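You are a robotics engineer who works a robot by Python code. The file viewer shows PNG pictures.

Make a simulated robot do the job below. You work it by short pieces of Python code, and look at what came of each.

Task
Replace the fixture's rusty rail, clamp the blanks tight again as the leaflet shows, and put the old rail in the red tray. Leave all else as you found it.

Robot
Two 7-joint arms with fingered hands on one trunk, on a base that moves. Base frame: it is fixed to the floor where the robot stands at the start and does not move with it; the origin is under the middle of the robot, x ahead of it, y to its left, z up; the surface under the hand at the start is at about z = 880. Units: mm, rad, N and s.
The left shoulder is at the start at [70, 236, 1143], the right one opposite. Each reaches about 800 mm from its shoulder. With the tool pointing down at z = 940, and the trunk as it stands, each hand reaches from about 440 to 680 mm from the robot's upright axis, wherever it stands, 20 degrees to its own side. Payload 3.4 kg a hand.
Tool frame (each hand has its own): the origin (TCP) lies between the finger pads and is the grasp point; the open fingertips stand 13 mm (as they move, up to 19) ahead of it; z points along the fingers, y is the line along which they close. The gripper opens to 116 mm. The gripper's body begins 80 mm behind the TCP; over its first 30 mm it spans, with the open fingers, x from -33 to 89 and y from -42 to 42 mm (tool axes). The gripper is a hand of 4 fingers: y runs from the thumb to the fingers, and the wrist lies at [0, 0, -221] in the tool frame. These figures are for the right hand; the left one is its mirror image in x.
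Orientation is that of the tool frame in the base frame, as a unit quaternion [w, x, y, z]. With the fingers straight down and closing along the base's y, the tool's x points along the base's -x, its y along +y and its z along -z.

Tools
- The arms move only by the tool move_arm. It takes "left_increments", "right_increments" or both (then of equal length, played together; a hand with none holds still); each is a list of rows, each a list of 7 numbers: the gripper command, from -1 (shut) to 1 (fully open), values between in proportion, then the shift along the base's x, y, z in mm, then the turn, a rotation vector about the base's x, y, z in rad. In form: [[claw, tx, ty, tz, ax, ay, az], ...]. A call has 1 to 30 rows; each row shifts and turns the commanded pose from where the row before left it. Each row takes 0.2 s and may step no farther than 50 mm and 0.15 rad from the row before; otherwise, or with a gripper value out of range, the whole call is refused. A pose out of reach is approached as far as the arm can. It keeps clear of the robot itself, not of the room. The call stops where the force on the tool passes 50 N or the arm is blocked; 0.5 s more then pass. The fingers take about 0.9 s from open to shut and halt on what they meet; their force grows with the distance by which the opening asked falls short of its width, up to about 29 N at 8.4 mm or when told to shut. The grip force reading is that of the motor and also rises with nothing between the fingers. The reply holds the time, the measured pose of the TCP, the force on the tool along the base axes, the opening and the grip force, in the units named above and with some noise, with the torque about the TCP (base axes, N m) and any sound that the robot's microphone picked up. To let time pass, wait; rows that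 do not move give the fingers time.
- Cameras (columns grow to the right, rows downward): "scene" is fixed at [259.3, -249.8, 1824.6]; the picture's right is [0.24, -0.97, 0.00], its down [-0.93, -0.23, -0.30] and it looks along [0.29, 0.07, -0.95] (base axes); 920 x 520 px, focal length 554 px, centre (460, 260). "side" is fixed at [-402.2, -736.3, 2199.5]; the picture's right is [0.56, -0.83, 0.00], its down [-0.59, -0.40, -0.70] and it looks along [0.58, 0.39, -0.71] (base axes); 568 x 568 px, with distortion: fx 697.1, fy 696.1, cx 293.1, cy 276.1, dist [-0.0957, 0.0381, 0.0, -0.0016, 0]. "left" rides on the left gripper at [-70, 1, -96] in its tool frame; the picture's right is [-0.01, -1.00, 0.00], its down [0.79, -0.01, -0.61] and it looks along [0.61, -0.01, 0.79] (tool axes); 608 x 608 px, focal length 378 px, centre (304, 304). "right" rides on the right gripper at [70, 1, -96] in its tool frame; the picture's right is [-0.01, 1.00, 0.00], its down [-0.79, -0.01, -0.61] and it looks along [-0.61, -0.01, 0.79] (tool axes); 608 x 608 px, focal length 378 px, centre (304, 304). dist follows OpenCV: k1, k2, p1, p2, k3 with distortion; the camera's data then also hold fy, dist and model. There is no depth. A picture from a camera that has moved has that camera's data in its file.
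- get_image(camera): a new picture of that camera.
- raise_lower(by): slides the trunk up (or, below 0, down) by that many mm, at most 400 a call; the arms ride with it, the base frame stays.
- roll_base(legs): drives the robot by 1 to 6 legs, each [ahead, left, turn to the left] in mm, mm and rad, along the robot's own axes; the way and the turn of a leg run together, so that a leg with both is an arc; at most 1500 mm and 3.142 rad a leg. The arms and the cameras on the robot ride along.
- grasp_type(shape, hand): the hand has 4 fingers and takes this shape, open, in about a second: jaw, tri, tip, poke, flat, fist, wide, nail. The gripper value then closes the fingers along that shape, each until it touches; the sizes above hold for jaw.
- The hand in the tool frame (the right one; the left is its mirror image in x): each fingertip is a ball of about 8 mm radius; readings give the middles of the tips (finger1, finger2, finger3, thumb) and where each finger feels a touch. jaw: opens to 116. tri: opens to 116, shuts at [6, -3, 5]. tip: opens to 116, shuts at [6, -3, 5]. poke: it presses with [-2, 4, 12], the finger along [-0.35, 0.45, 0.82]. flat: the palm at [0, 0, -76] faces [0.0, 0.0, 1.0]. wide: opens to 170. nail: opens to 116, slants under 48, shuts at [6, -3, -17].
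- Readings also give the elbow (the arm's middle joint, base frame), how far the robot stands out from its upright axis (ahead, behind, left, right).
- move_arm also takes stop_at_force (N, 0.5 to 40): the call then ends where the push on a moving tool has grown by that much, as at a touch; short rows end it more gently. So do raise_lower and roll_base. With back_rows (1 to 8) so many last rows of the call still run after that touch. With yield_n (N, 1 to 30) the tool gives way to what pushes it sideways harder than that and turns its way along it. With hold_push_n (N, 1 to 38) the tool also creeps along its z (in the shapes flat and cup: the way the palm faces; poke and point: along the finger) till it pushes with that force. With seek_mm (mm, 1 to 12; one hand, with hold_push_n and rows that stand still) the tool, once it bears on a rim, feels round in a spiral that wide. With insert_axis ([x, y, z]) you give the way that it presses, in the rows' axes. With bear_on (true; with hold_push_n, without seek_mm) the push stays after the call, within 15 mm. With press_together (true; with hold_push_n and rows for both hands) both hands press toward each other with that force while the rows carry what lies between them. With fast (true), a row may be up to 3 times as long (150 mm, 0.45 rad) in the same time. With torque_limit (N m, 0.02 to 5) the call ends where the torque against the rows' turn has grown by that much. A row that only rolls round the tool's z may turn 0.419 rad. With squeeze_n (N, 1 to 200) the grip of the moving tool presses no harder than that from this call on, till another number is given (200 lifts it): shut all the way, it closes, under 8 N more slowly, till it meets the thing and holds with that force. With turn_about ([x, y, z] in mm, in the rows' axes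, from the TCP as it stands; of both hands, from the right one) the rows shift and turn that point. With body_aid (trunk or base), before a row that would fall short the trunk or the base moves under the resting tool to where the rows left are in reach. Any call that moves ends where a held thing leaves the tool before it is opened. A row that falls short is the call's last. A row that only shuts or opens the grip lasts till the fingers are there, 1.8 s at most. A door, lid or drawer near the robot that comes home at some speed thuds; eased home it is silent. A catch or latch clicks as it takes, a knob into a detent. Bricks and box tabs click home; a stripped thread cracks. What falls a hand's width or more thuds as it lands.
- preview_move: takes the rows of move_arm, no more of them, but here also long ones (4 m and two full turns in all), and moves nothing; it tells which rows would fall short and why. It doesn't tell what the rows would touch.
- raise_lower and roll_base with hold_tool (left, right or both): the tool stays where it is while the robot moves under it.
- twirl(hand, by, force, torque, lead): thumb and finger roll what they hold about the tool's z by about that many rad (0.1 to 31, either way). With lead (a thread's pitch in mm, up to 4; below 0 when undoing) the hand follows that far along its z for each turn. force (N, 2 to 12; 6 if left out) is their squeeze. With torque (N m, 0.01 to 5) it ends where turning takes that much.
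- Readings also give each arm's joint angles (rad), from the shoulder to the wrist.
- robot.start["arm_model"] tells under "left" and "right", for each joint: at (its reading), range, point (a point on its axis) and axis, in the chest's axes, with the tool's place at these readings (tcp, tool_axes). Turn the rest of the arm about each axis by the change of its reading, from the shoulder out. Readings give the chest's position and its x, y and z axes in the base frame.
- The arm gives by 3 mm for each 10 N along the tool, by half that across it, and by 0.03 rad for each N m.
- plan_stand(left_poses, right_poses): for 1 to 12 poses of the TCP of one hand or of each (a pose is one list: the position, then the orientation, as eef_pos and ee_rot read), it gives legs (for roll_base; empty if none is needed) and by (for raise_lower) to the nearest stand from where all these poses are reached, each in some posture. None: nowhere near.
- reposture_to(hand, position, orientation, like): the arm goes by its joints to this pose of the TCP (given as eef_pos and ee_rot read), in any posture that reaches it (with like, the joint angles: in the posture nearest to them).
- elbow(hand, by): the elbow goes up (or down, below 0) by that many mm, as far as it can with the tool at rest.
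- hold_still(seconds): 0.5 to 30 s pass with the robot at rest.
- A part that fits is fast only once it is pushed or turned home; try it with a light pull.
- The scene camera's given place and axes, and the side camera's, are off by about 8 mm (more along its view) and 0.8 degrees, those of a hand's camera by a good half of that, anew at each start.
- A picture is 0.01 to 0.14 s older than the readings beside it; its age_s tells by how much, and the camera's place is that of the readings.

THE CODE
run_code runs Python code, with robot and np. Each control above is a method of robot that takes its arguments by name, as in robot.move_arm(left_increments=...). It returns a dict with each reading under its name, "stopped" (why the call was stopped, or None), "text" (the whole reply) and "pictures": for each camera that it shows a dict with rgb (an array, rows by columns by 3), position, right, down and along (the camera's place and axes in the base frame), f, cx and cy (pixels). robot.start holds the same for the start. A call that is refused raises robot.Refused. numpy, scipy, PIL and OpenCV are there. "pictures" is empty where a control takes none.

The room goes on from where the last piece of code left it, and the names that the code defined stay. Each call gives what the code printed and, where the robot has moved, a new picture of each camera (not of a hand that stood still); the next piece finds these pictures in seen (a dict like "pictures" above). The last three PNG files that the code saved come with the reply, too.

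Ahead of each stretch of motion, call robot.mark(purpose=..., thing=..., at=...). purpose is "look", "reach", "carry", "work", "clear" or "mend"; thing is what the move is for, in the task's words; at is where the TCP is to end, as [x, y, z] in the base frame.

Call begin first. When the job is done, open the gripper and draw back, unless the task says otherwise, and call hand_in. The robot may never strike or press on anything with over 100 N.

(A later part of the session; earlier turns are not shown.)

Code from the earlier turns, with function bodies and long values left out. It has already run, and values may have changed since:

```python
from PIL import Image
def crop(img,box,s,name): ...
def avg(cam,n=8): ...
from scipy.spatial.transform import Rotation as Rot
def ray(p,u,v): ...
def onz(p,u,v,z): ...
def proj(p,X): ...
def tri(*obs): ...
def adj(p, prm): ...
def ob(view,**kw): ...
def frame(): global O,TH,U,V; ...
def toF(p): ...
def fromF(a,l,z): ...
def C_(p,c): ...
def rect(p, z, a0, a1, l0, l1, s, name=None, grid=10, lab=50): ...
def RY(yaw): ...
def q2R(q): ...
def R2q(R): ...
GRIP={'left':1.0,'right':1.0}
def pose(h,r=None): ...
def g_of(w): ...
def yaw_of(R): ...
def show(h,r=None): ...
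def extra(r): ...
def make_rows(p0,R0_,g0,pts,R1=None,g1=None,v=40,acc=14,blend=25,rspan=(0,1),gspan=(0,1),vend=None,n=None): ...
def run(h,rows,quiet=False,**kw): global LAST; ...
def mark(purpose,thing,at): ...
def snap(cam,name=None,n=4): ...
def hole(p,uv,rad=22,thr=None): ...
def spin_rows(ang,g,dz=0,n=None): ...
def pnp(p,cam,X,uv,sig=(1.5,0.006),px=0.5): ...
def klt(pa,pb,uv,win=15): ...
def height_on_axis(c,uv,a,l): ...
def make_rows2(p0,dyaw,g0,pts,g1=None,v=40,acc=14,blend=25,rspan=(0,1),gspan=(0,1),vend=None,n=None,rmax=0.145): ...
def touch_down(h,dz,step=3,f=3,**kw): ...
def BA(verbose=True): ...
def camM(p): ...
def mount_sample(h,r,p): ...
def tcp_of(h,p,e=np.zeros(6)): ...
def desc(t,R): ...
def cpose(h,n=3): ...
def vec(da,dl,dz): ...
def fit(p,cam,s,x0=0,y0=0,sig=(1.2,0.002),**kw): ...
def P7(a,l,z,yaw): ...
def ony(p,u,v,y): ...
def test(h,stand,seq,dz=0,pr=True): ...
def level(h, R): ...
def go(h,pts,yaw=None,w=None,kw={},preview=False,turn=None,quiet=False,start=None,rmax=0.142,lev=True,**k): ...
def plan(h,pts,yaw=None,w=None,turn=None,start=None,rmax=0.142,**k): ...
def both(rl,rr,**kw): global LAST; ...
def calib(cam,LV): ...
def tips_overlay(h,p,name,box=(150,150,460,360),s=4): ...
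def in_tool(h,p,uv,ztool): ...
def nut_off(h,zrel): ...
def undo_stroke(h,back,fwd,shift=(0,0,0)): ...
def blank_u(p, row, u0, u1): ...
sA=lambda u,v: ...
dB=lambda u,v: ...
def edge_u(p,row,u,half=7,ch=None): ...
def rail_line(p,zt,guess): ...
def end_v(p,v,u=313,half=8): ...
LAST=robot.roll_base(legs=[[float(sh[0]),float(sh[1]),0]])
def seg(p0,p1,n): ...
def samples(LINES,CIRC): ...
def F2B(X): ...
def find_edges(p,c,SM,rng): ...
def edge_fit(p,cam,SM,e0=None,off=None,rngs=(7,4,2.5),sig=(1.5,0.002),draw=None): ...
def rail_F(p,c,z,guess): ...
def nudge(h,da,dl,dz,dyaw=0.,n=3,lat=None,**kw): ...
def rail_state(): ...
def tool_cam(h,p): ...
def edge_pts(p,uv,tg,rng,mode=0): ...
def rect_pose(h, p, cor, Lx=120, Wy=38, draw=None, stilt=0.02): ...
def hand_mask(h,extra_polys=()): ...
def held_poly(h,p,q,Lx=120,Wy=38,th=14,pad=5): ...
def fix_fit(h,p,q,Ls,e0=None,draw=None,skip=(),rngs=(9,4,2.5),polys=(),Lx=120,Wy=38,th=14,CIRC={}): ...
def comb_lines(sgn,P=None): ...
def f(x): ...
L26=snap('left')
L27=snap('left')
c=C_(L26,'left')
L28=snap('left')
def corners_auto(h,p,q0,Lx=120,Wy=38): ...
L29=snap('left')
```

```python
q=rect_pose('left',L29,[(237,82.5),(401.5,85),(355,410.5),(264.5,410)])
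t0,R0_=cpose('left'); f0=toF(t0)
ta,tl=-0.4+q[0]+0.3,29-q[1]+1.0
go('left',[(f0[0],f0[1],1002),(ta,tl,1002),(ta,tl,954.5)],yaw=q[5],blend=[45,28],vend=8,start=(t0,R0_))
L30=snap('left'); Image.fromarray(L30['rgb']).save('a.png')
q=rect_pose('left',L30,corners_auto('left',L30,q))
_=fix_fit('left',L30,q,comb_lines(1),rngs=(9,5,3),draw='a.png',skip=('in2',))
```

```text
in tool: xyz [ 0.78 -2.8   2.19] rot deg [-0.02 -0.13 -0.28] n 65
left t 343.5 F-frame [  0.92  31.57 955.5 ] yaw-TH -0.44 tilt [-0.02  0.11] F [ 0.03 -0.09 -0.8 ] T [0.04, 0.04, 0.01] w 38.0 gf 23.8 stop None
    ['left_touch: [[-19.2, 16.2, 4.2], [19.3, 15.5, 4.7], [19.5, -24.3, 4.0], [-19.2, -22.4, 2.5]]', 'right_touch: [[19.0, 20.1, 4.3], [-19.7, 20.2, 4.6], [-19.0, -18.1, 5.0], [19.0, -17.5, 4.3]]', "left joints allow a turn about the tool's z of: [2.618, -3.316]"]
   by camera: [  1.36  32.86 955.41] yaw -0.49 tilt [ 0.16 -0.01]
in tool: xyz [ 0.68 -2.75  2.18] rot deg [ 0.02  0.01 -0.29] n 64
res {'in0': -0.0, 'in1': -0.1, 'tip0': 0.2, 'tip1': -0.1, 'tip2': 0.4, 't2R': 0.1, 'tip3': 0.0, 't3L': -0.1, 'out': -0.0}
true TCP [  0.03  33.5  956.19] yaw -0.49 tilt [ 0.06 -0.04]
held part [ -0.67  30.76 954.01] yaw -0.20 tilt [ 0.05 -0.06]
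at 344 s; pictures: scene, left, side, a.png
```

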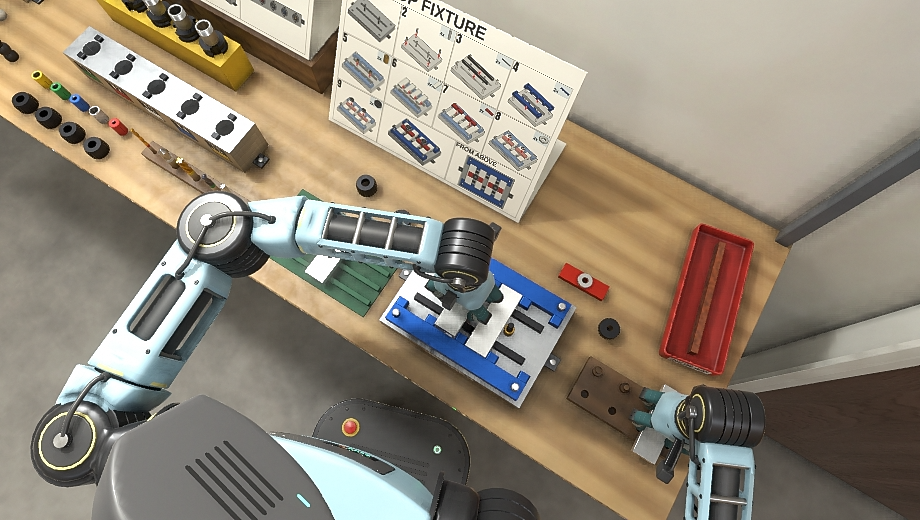

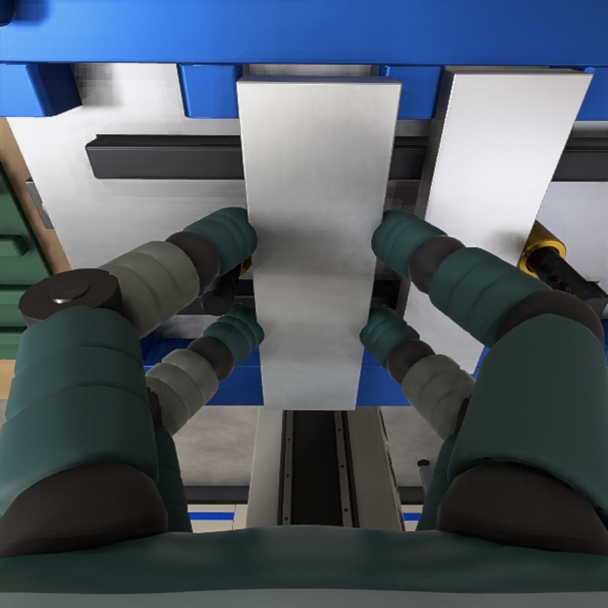

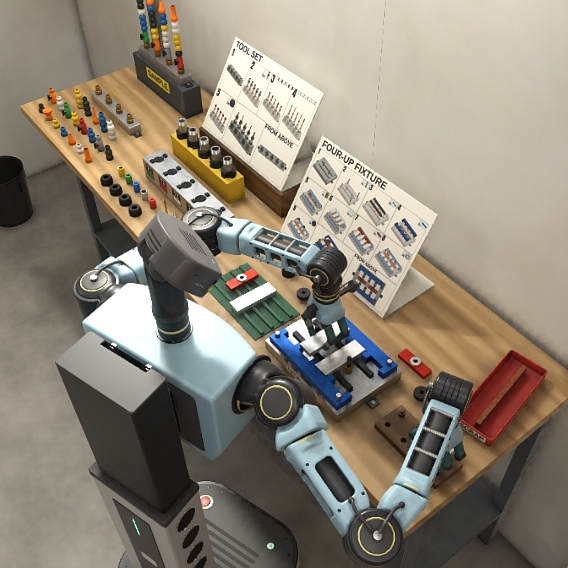

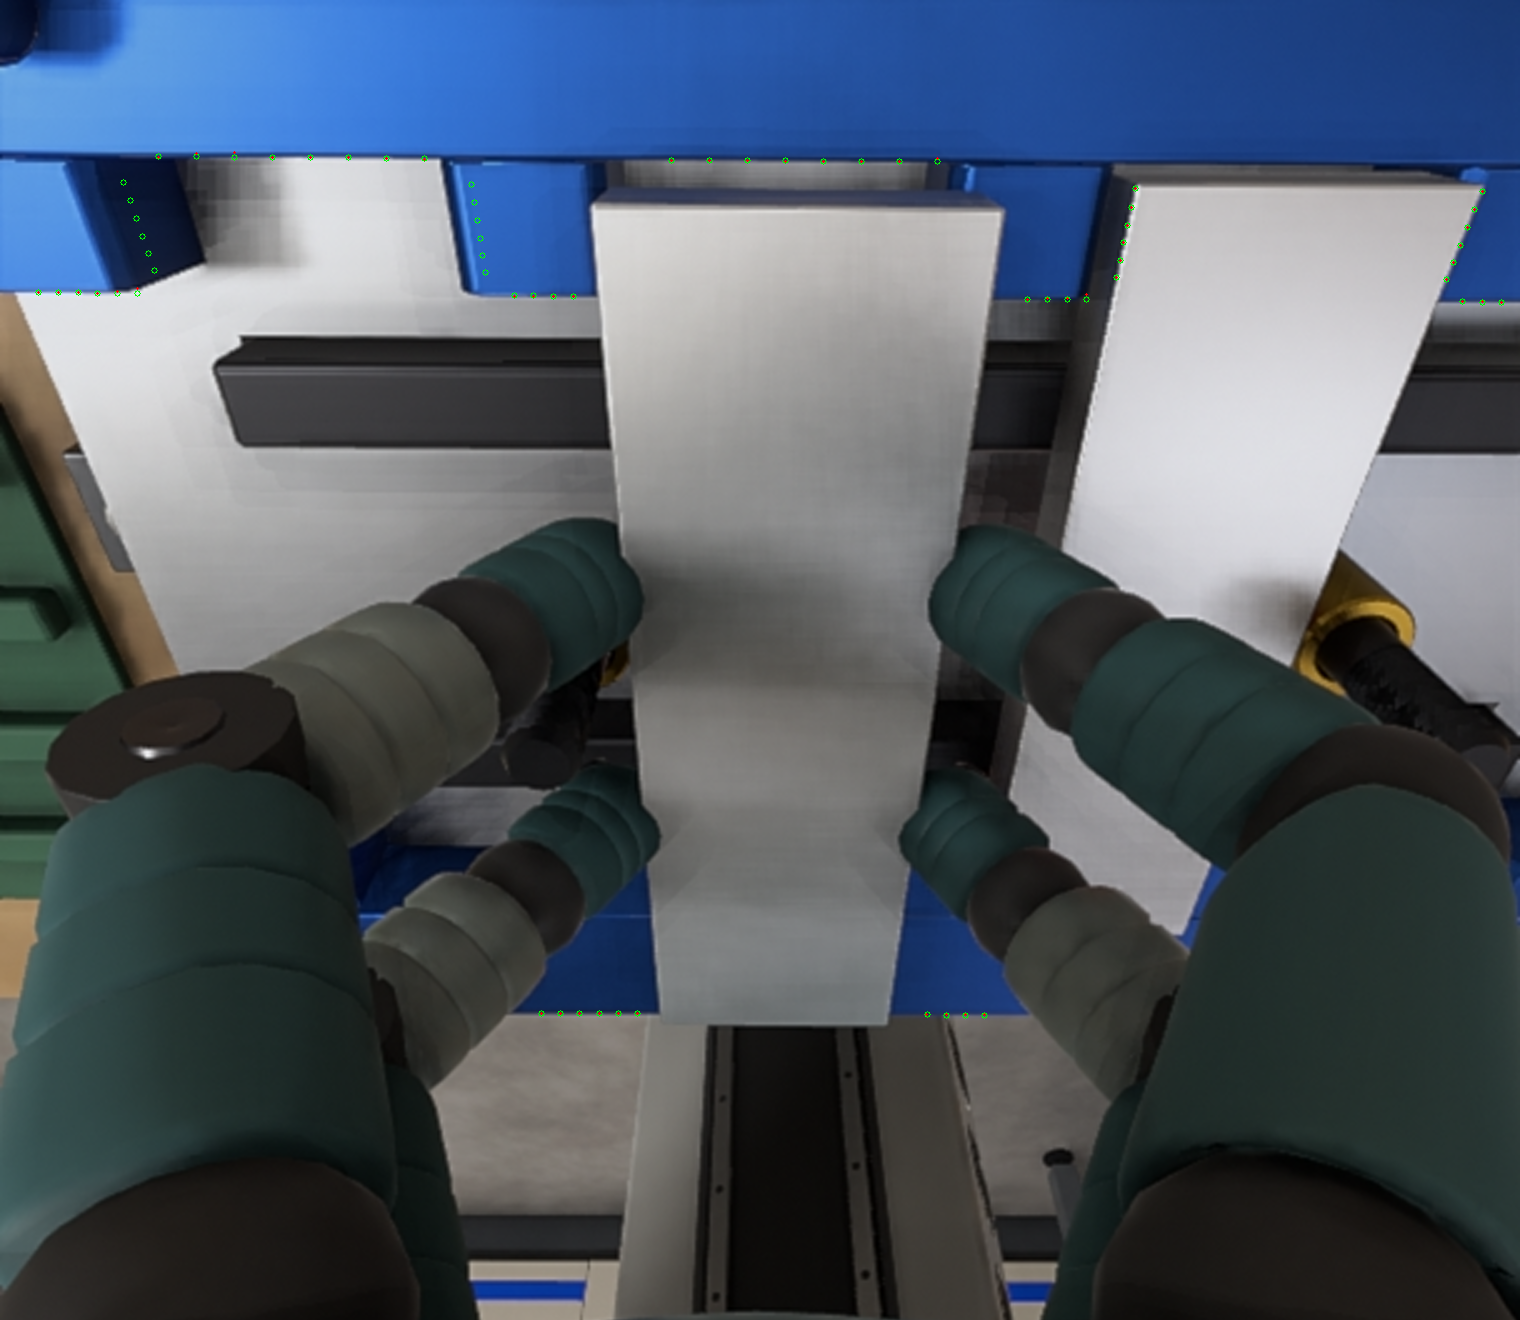

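```python
_=fix_fit('left',L30,q,comb_lines(1),rngs=(16,5,3),draw='a.png',skip=('in2','t2R','t3L','t0R'))
_=fix_fit('left',L30,q,comb_lines(1),e0=_[0],rngs=(5,4,3),draw='a.png',skip=('in2','t2R','t3L'))
```

```text
res {'in0': 0.1, 'in1': -0.0, 'tip0': 0.1, 'tip1': -0.2, 't1L': -0.0, 'tip2': 0.3, 'tip3': 0.0, 'out': -0.0}
true TCP [  0.03  30.39 956.33] yaw -0.46 tilt [ 0.12 -0.14]
held part [ -0.66  27.64 954.16] yaw -0.17 tilt [ 0.11 -0.15]
res {'in0': 0.1, 'in1': -0.1, 'tip0': 0.2, 't0R': 0.1, 'tip1': -0.2, 't1L': -0.0, 'tip2': 0.3, 'tip3': 0.0, 'out': 0.0}
true TCP [  0.03  30.43 956.26] yaw -0.46 tilt [ 0.08 -0.16]
held part [ -0.66  27.68 954.09] yaw -0.17 tilt [ 0.07 -0.18]
at 344 s; pictures: a.png
```

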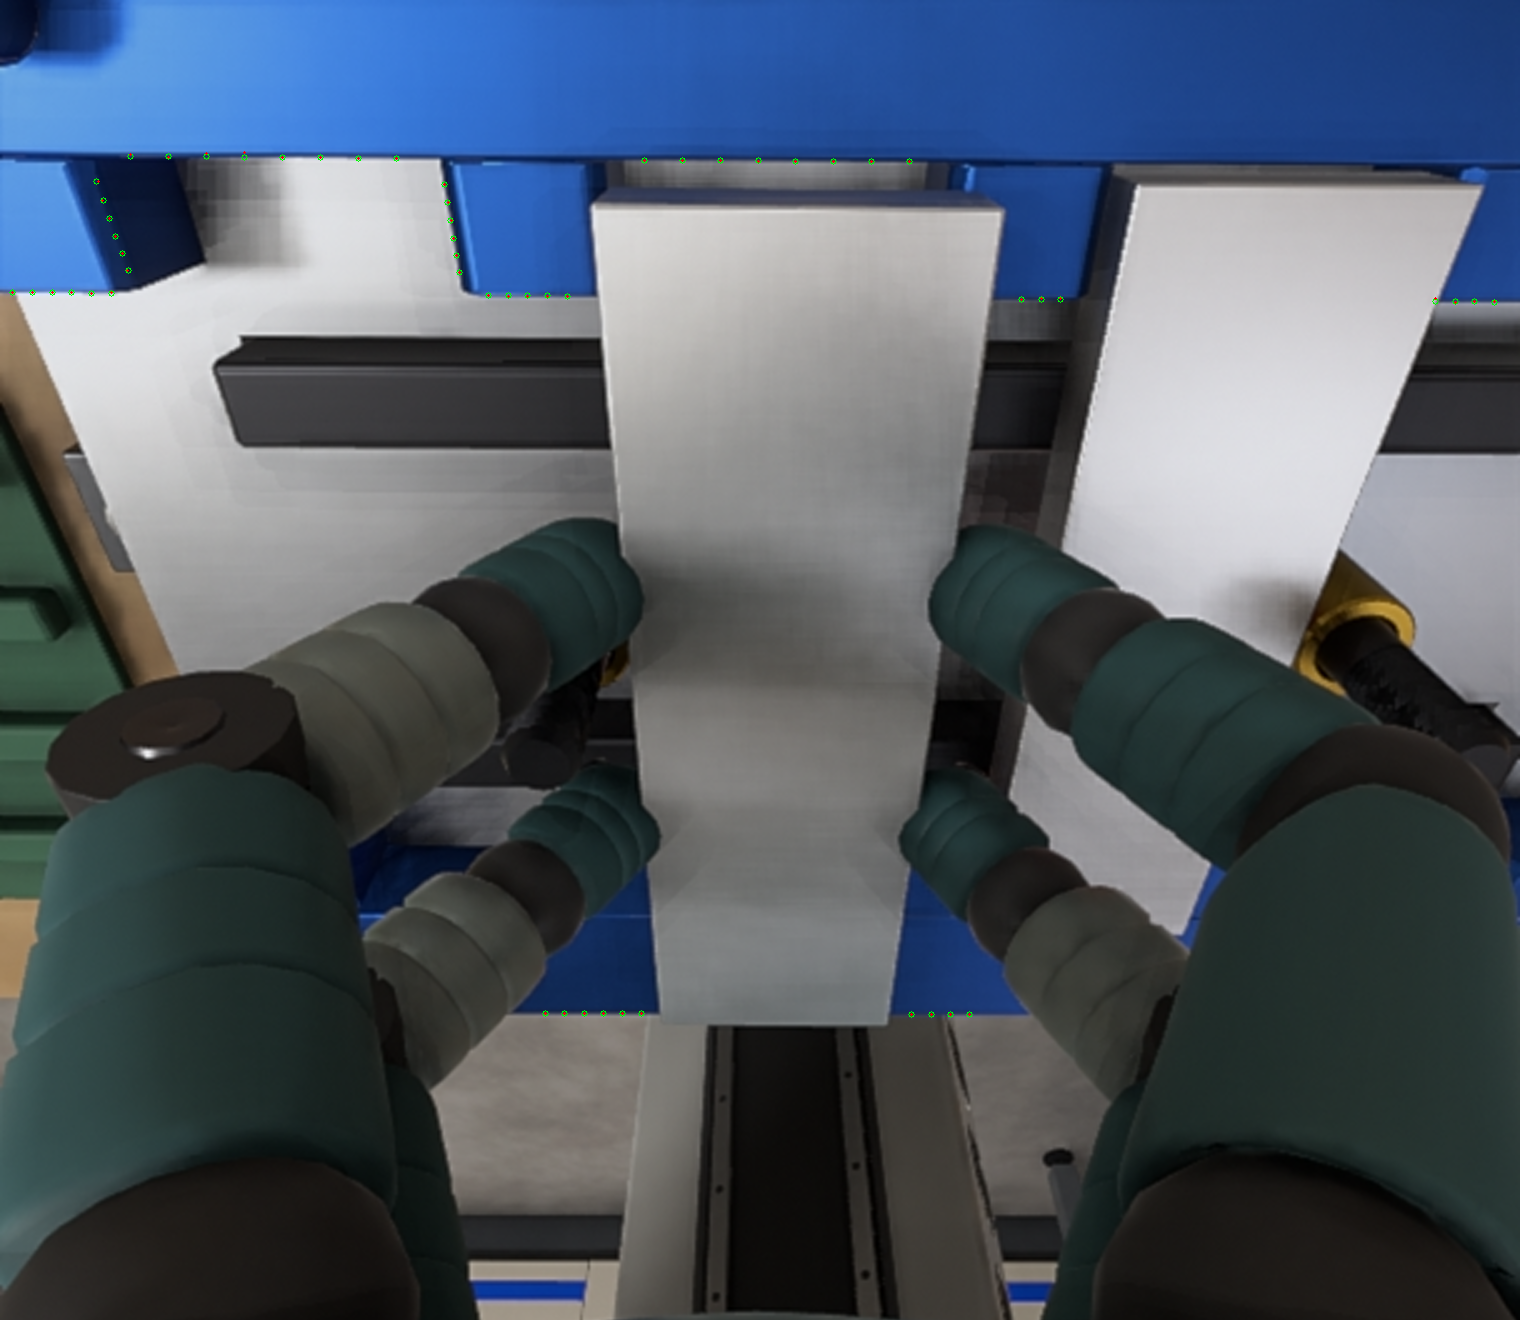

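```python
def refit(h,p,q,sgn,skip,first_skip=(),draw=None,extraL={},**k):
    Ls=comb_lines(sgn); Ls.update(extraL)
    import io,contextlib
    with contextlib.redirect_stdout(io.StringIO()): r=fix_fit(h,p,q,Ls,rngs=(16,5,3),skip=tuple(skip)+tuple(first_skip),**k)
    return fix_fit(h,p,q,Ls,e0=r[0],rngs=(5,4,3),skip=skip,draw=draw,**k)
nudge('left',0.8,1.3,-9.3,dyaw=0.05,n=3,stop_at_force=4)
L31=snap('left')
q=rect_pose('left',L31,corners_auto('left',L31,q))
_=refit('left',L31,q,1,('in2','t2R','t3L'),('t0R',))
```

```text
left t 344.6 F-frame [  1.66  33.81 945.6 ] yaw-TH -0.44 tilt [0.1  0.13] F [-0.19  0.25 -1.8 ] T [-0.01, -0.02, 0.0] w 37.8 gf 24.0 stop None
    ['left_touch: [[-19.4, 15.9, 4.3], [19.4, 15.0, 3.2], [18.7, -22.6, 4.5], [-19.9, -22.0, 3.7]]', 'right_touch: [[19.3, 20.3, 4.2], [-18.7, 19.8, 4.4], [-18.9, -18.8, 5.1], [19.1, -18.0, 4.1]]', "left joints allow a turn about the tool's z of: [2.618, -3.316]"]
in tool: xyz [ 0.67 -2.72  2.26] rot deg [ 0.08 -0.   -0.26] n 65
res {'in0': 0.1, 'tip0': 0.0, 't0R': -0.0, 'tip1': -0.2, 't1L': 0.0, 'tip2': 0.1, 'out': 0.1}
true TCP [  0.72  31.85 946.18] yaw -0.51 tilt [0.02 0.01]
held part [  0.03  29.14 943.92] yaw -0.25 tilt [ 0.02 -0.06]
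at 345 s; pictures: scene, left, side
```

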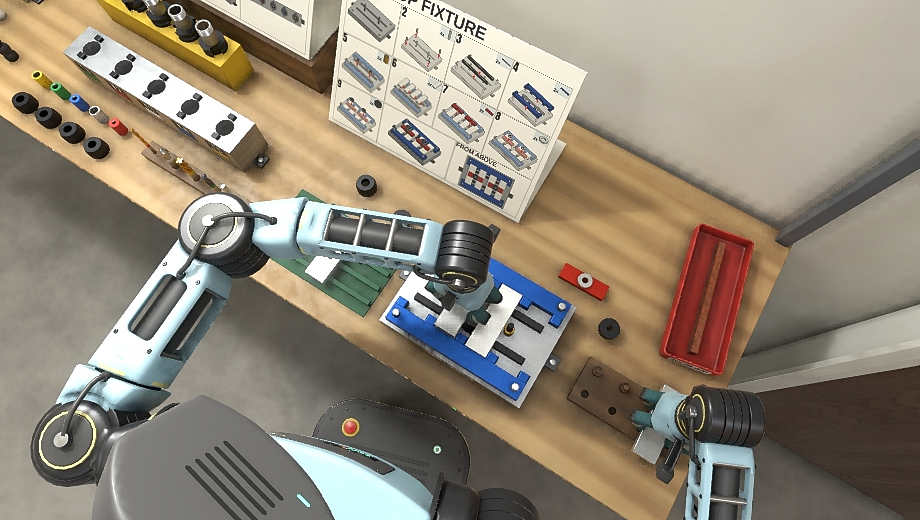

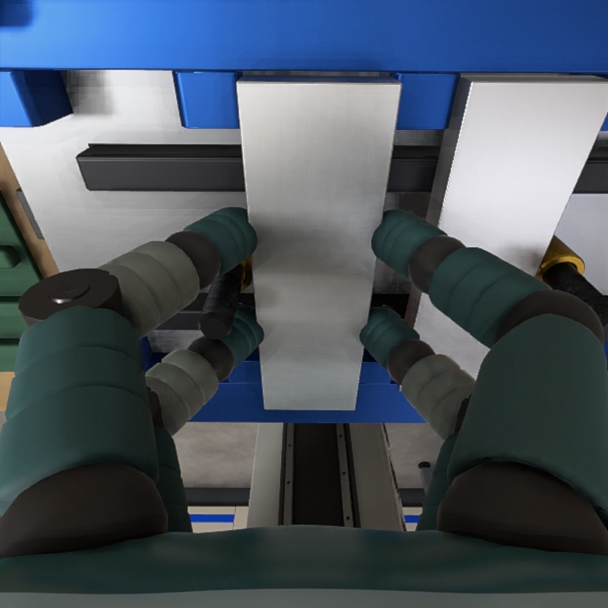

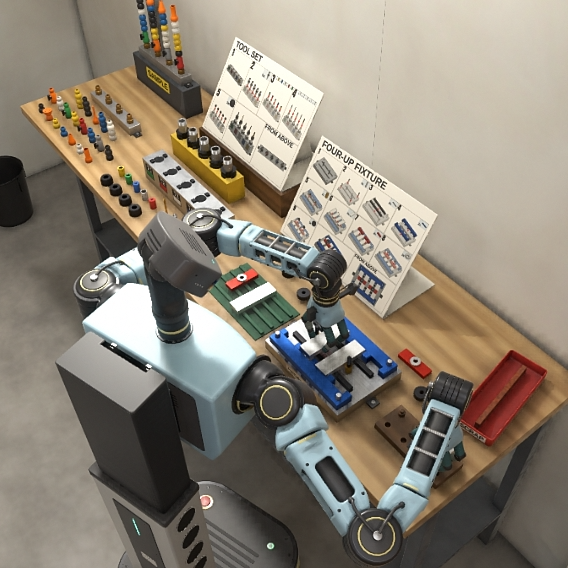

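```python
g=GRIP['left']
rows=[[g]+vec(-0.4,-0.05,-0.8)+[0,0,float(np.radians(0.15))]]+[[g,0,0,-1.8,0,0,0]]+[[g,0,0,-2.55,0,0,0]]*4
run('left',rows,stop_at_force=5)
L32=snap('left')
q=rect_pose('left',L32,corners_auto('left',L32,q))
_=refit('left',L32,q,1,('in2','t2R','t3L'),('t0R',))
print(LAST['left_fingertips'])
```

```text
left t 346.1 F-frame [ -0.05  33.88 935.2 ] yaw-TH 0.01 tilt [0. 0.] F [ 0.82 -0.57  1.2 ] T [0.03, 0.03, 0.04] w 37.8 gf 24.3 stop None
    ['left_touch: [[-18.8, 16.8, 3.7], [19.0, 15.6, 4.4], [18.6, -23.6, 3.8], [-19.1, -22.8, 2.9]]', 'right_touch: [[18.7, 19.6, 3.4], [-18.9, 20.7, 3.8], [-19.0, -18.7, 4.6], [19.4, -17.7, 3.7]]', "left joints allow a turn about the tool's z of: [2.618, -3.316]"]
in tool: xyz [ 0.72 -2.76  2.16] rot deg [-0.24 -0.11 -0.19] n 66
res {'in0': 0.0, 'tip0': -0.0, 't0R': -0.1, 'tip1': -0.0, 't1L': 0.0, 'tip2': -0.1, 'out': 0.0}
true TCP [ -0.26  32.22 935.3 ] yaw 0.00 tilt [-0.03 -0.04]
held part [ -0.98  29.46 933.15] yaw 0.19 tilt [0.08 0.21]
[[-19.2, 20.0, 4.0], [19.2, 19.7, 4.3], [19.6, -26.5, 4.0], [-18.5, -27.1, 3.3]]
at 346 s; pictures: scene, left, side
```

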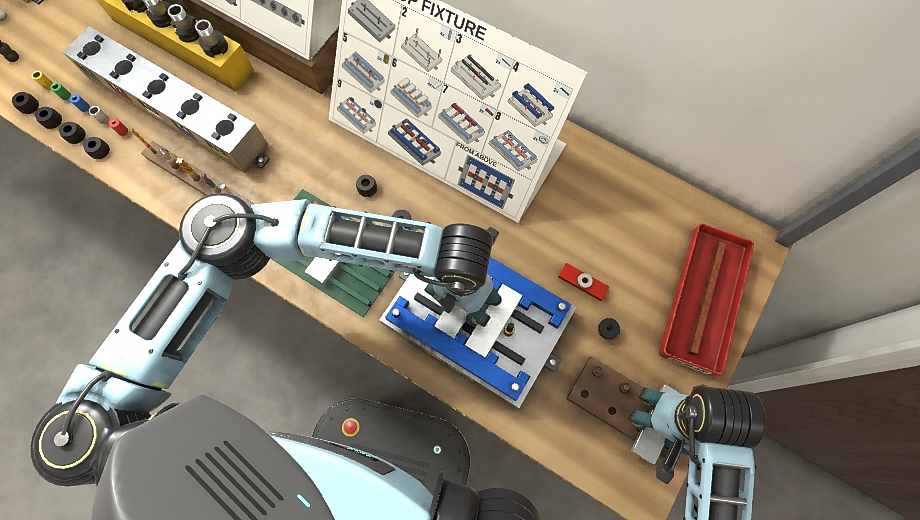

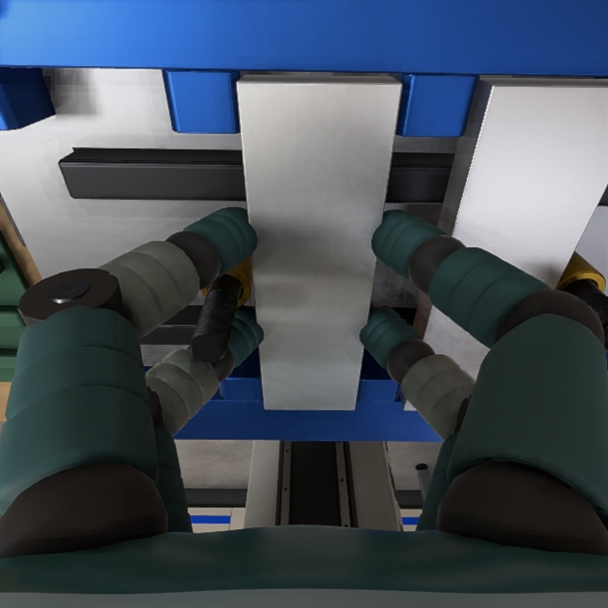

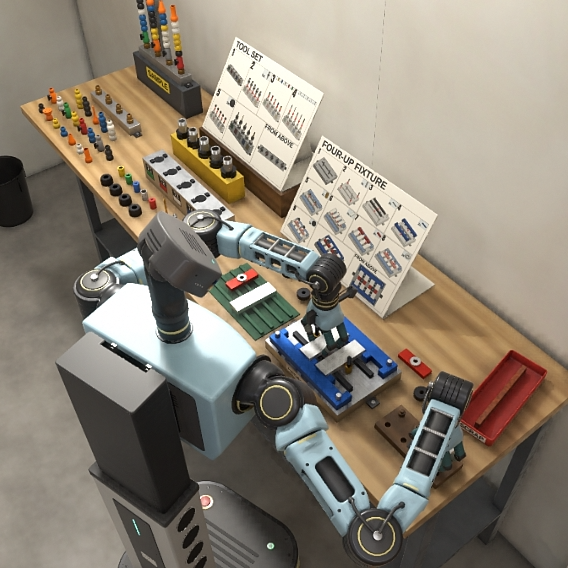

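```python
mark('clear','blank',(0,32,990))
run('left',[[g_of(48),0,0,0,0,0,0]],quiet=True)
mark('reach','blank',(-34.5,274.5,904.5))
t0,R0_=cpose('left'); f0=toF(t0)
go('left',[(f0[0],f0[1],1000),(-34.5,274,1000),(-34.5,274,928)],yaw=0.,w=50,blend=[28,55],rspan=(0.2,0.8),gspan=(0.15,0.5),vend=9,start=(t0,R0_))
L33=snap('left')
```

```text
left t 350.6 F-frame [-33.63 271.38 927.8 ] yaw-TH 0.01 tilt [0. 0.] F [-0.16  0.47  0.8 ] T [0.02, 0.0, 0.0] w 49.9 gf 0.0 stop None
    ['right_touch: [[18.7, 19.4, 4.0], [-18.9, 19.6, 5.0], [-19.0, -18.6, 5.5], [19.5, -17.9, 3.3]]', "left joints allow a turn about the tool's z of: [2.269, -3.665]"]
   by camera: [-34.15 271.93 926.65] yaw 0.06 tilt [-0.04 -0.05]
at 351 s; pictures: scene, left, side
```

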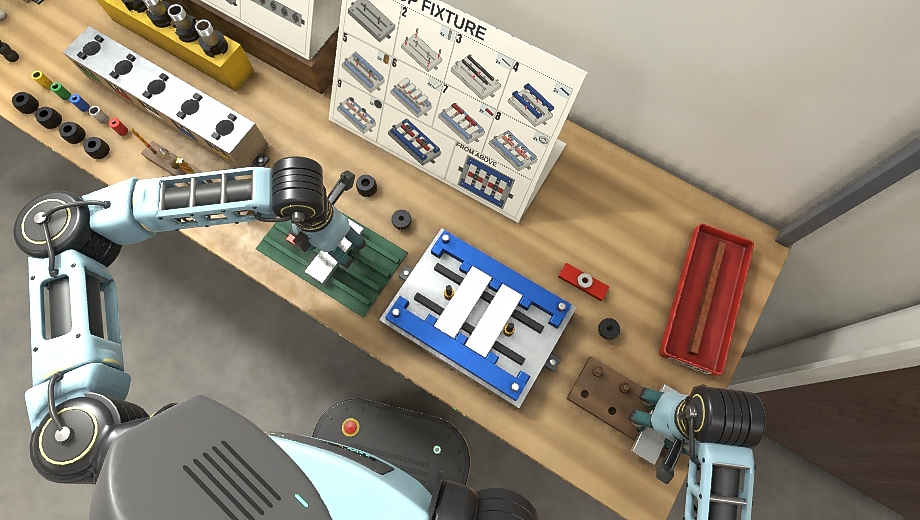

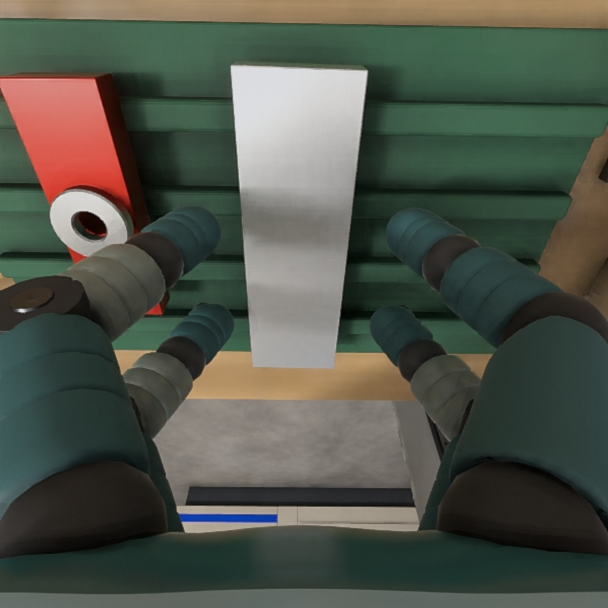

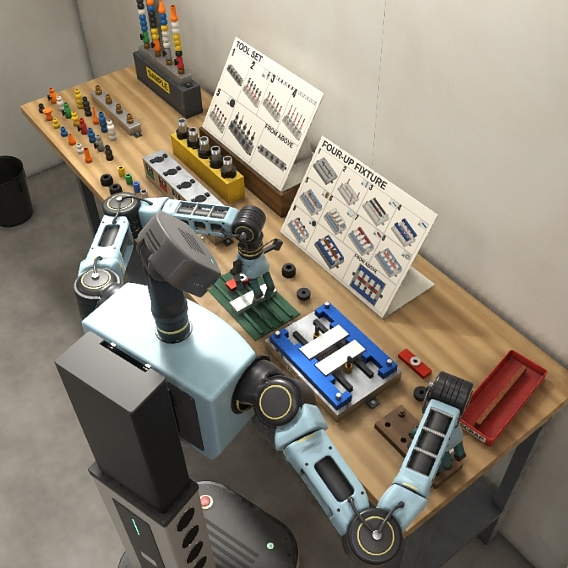

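```python
q=rect_pose('left',L33,[(231,65.5),(368,70),(334,368),(253,367)])
crop(L33['rgb'],(320,80,440,360),4,'a.png')
for v in(104,107,137,192,198,217,260,266,283,316,323,338):
    print(v,[np.round(in_tool('left',L33,(365,v),q[2]+d),1)[0] for d in(12,14)])
```

```text
in tool: xyz [-0.1   3.35 25.04] rot deg [-0.07 -0.4   1.04] n 72
104 [np.float64(-49.4), np.float64(-49.1)]
107 [np.float64(-48.5), np.float64(-48.2)]
137 [np.float64(-39.5), np.float64(-39.1)]
192 [np.float64(-20.7), np.float64(-20.0)]
198 [np.float64(-18.5), np.float64(-17.7)]
217 [np.float64(-11.0), np.float64(-10.1)]
260 [np.float64(7.8), np.float64(9.0)]
266 [np.float64(10.7), np.float64(11.9)]
283 [np.float64(19.2), np.float64(20.5)]
316 [np.float64(37.4), np.float64(39.0)]
323 [np.float64(41.5), np.float64(43.2)]
338 [np.float64(50.9), np.float64(52.7)]
at 351 s; pictures: a.png
```

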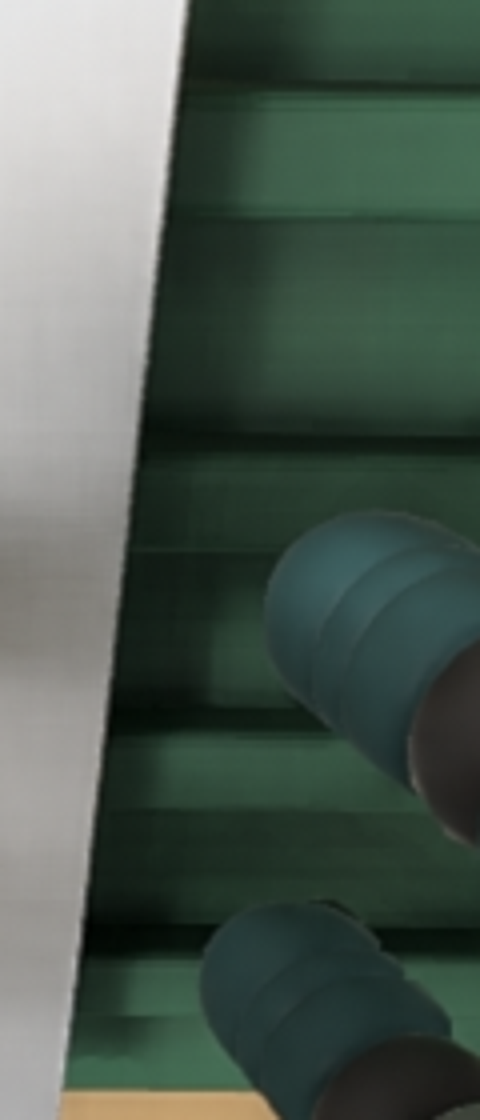

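```python
nudge('left',0.0,q[1]-0.3,-22.3,dyaw=-np.degrees(q[5])+0.15,n=5,lat=3,stop_at_force=4)
L34=snap('left',n=2)
qq=q.copy(); qq[:]=[0,0.3,2.7,0,0,0]
crop(L34['rgb'],(150,0,470,450),2,'a.png'); print(corners_auto('left',L34,qq))
```

```text
left t 352.1 F-frame [-33.35 276.31 905.7 ] yaw-TH -1.02 tilt [ 0.13 -0.1 ] F [0.06 0.13 0.9 ] T [0.05, -0.01, -0.05] w 49.9 gf 0.0 stop None
    ['left_touch: [-, [18.2, 36.1, 13.7], -, -]', 'right_touch: [[18.9, 19.7, 4.4], [-19.0, 19.8, 3.9], [-19.3, -19.0, 4.6], [19.5, -18.3, 3.7]]', "left joints allow a turn about the tool's z of: [2.269, -3.665]"]
[[223.82  77.36]
 [390.07  80.11]
 [346.75 408.85]
 [256.53 407.85]]
at 352 s; pictures: scene, left, side, a.png
```

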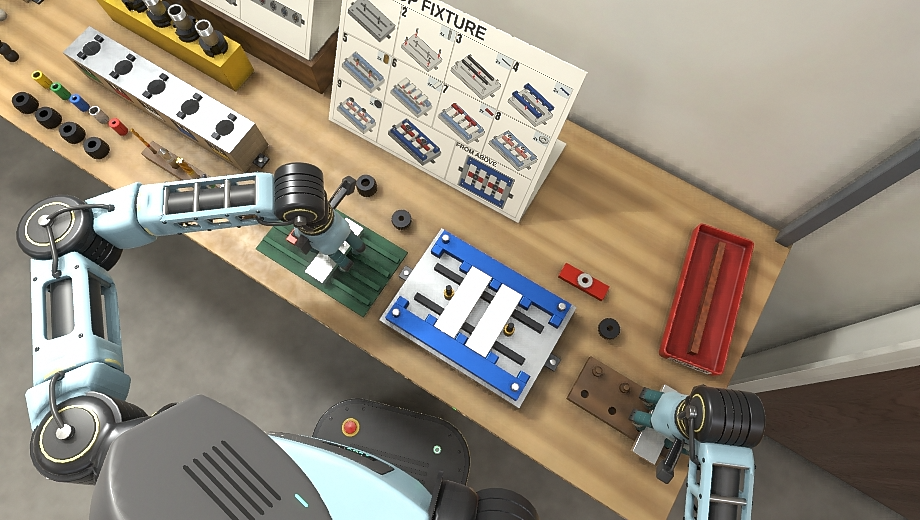

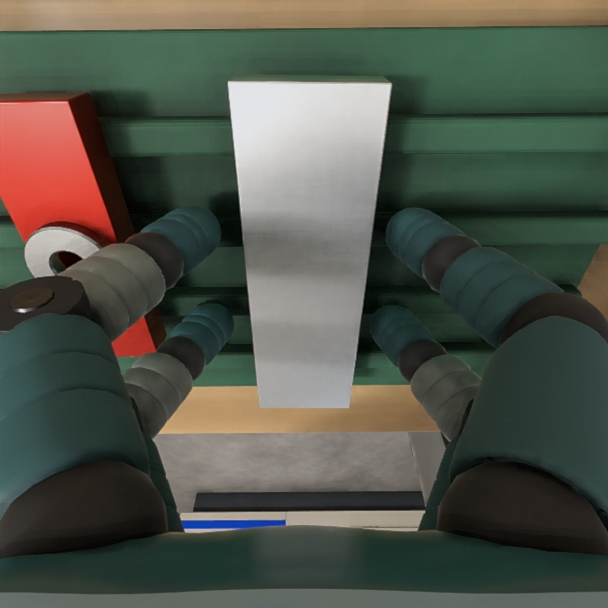

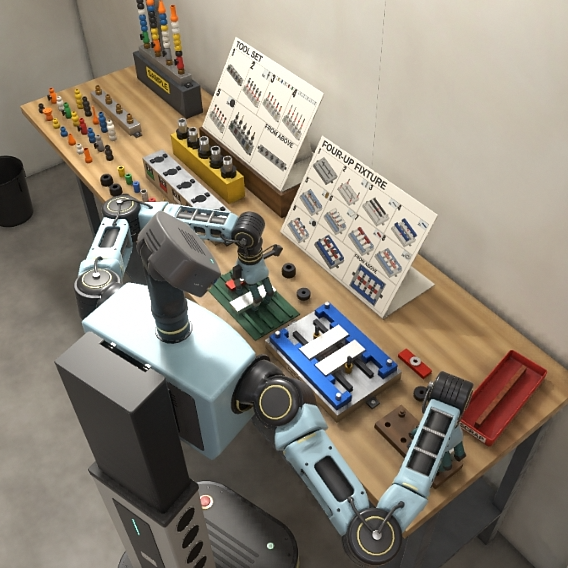

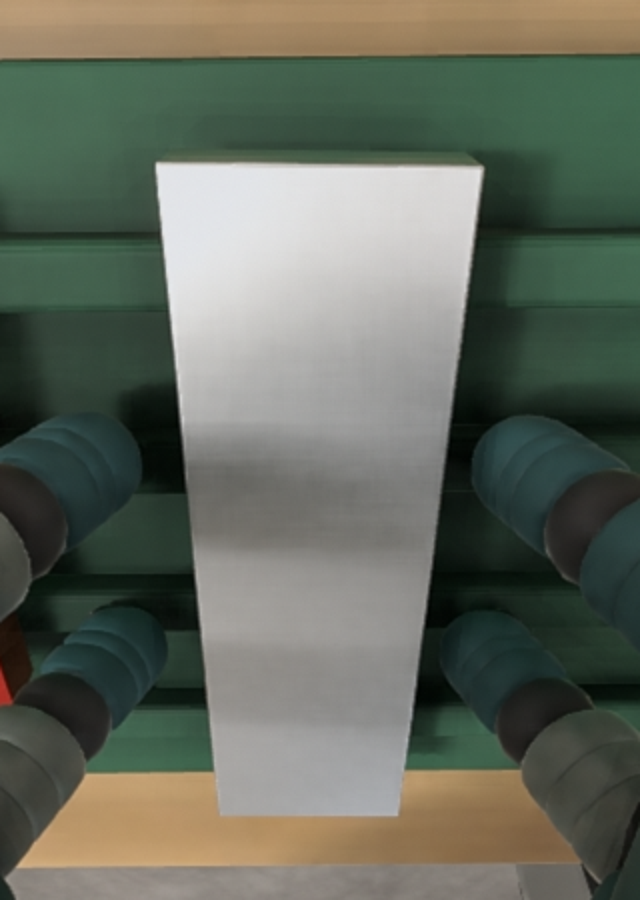

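```python
q=rect_pose('left',L34,[(228,81),(392,83),(349.5,408),(259.5,407.5)])
run('left',[[-1,0,0,0,0,0,0]],squeeze_n=22,quiet=True); show('left')
mark('carry','blank',(0,87,935))
run('left',[[-1,0,0,1.5,0,0,0],[-1,0,0,2,0,0,0],[-1,0,0,2.5,0,0,0]],squeeze_n=24)
print(LAST['left_fingertips'])
L35=snap('left'); crop(L35['rgb'],(150,0,470,450),2,'a.png')
```

```text
in tool: xyz [ 0.65 -0.63  3.02] rot deg [-0.41 -0.24 -0.22] n 72
left t 353.4 F-frame [-33.86 276.56 905.3 ] yaw-TH -1.02 tilt [ 0.13 -0.1 ] F [-0.69  0.82  0.8 ] T [0.08, 0.02, 0.02] w 35.3 gf 21.6 stop None
left t 354.6 F-frame [-32.82 275.96 911.6 ] yaw-TH -1.02 tilt [ 0.15 -0.21] F [-0.16  0.16 -1.8 ] T [-0.02, -0.04, -0.02] w 34.9 gf 23.7 stop None
    ['left_touch: [[-18.1, 18.8, 4.5], [18.8, 18.9, 4.0], [19.6, -19.4, 3.7], [-19.2, -19.4, 2.7]]', 'right_touch: [[19.3, 19.8, 3.4], [-18.9, 20.6, 3.8], [-18.8, -18.6, 4.9], [18.1, -18.2, 3.6]]', "left joints allow a turn about the tool's z of: [2.269, -3.665]"]
[[-19.5, 24.1, 3.7], [18.6, 24.2, 4.2], [18.7, -24.1, 3.9], [-18.9, -23.4, 3.7]]
at 355 s; pictures: scene, left, side, a.png
```

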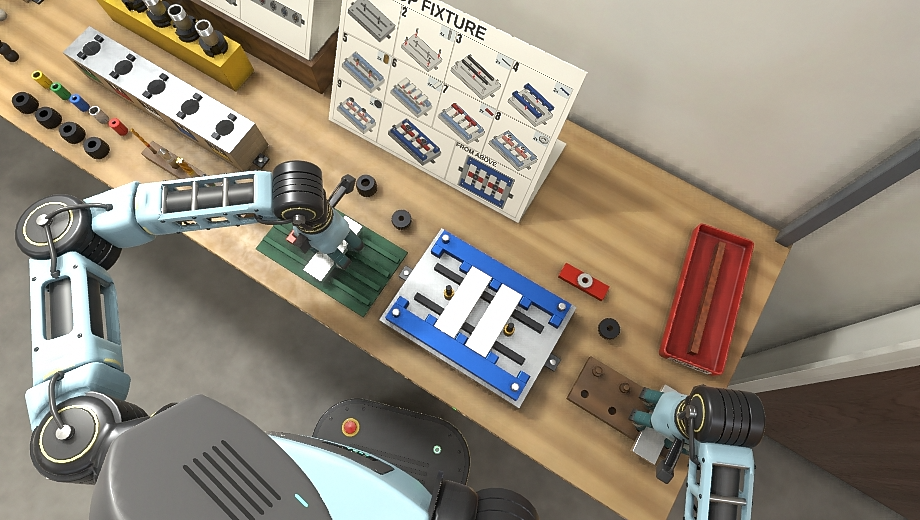

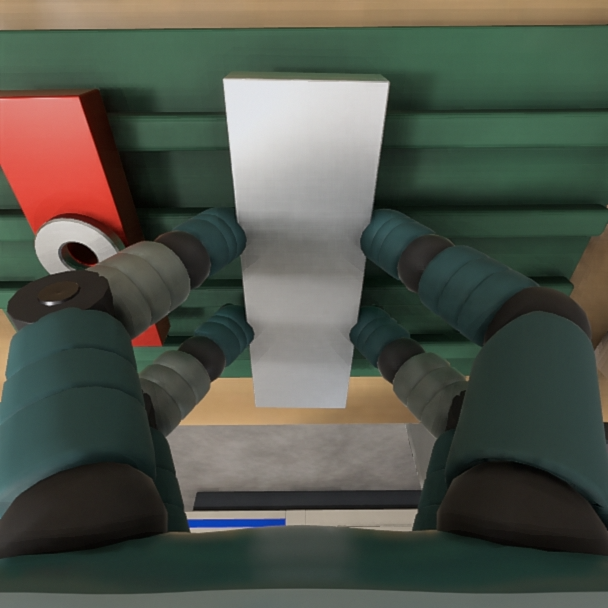

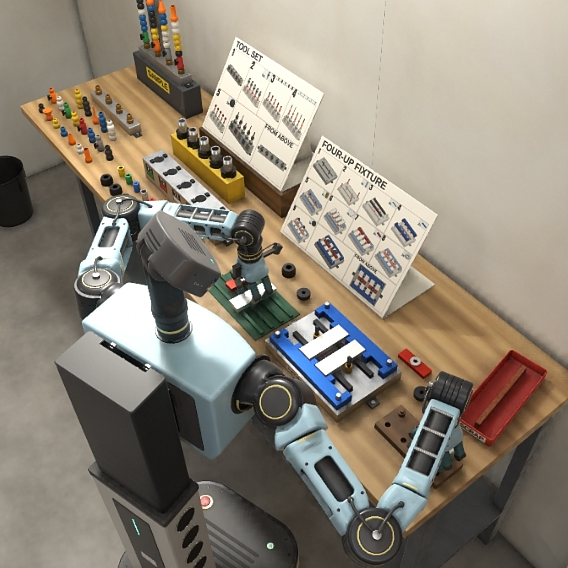

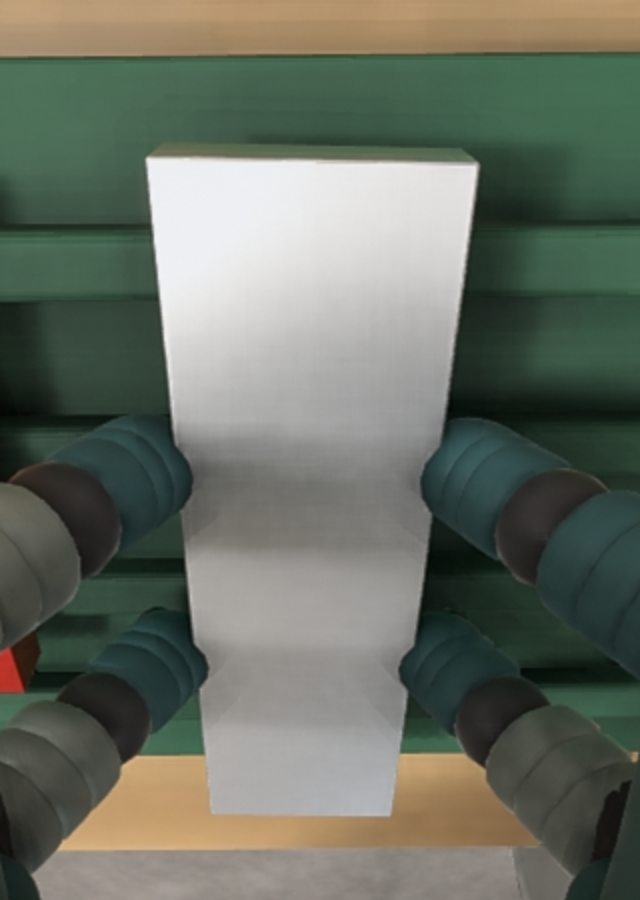

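```python
q=rect_pose('left',L35,[(223.5,78),(389.5,81.5),(345.5,408),(255.5,407)])
t0,R0_=cpose('left'); f0=toF(t0)
ta,tl=-0.4+q[0]+0.3,87-q[1]+1.2
go('left',[(f0[0],f0[1],992),(ta,tl,992),(ta,tl,954)],yaw=q[5]+np.radians(0.1),blend=[45,25],vend=8,start=(t0,R0_))
L36=snap('left')
q=rect_pose('left',L36,corners_auto('left',L36,q))
EX={'end':seg((62.5,124.8,927.35),(75,124.8,927.35),6)}
_=refit('left',L36,q,1,('in1','t1R','t2L'),(),draw='a.png',extraL=EX)
```

```text
in tool: xyz [0.12 0.59 2.4 ] rot deg [ 0.02 -0.58  0.16] n 66
left t 357.4 F-frame [ -0.87  88.56 953.9 ] yaw-TH 0.37 tilt [-0.06  0.34] F [ 0.7   0.76 -1.5 ] T [-0.03, -0.01, 0.01] w 34.9 gf 24.3 stop None
    ['left_touch: [[-19.0, 18.8, 3.7], [18.2, 18.6, 4.3], [18.8, -19.6, 4.2], [-19.2, -18.0, 3.1]]', 'right_touch: [[19.2, 20.3, 4.5], [-18.7, 19.0, 4.2], [-19.7, -19.5, 5.1], [18.5, -18.3, 4.9]]', "left joints allow a turn about the tool's z of: [2.443, -3.316]"]
   by camera: [ -0.56  88.03 953.92] yaw 0.25 tilt [-0.02  0.1 ]
in tool: xyz [0.09 0.61 2.53] rot deg [ 0.2  -0.37  0.16] n 58
res {'in0': 0.0, 'tip0': -0.0, 't0L': -0.1, 'tip1': -0.0, 'tip2': -0.1, 'out': 0.1, 'end': 2.5}
true TCP [ -1.25  87.24 953.9 ] yaw 0.27 tilt [-0.02  0.12]
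held part [ -1.35  87.85 951.38] yaw 0.12 tilt [ 0.35 -0.08]
at 357 s; pictures: scene, left, side, a.png
```

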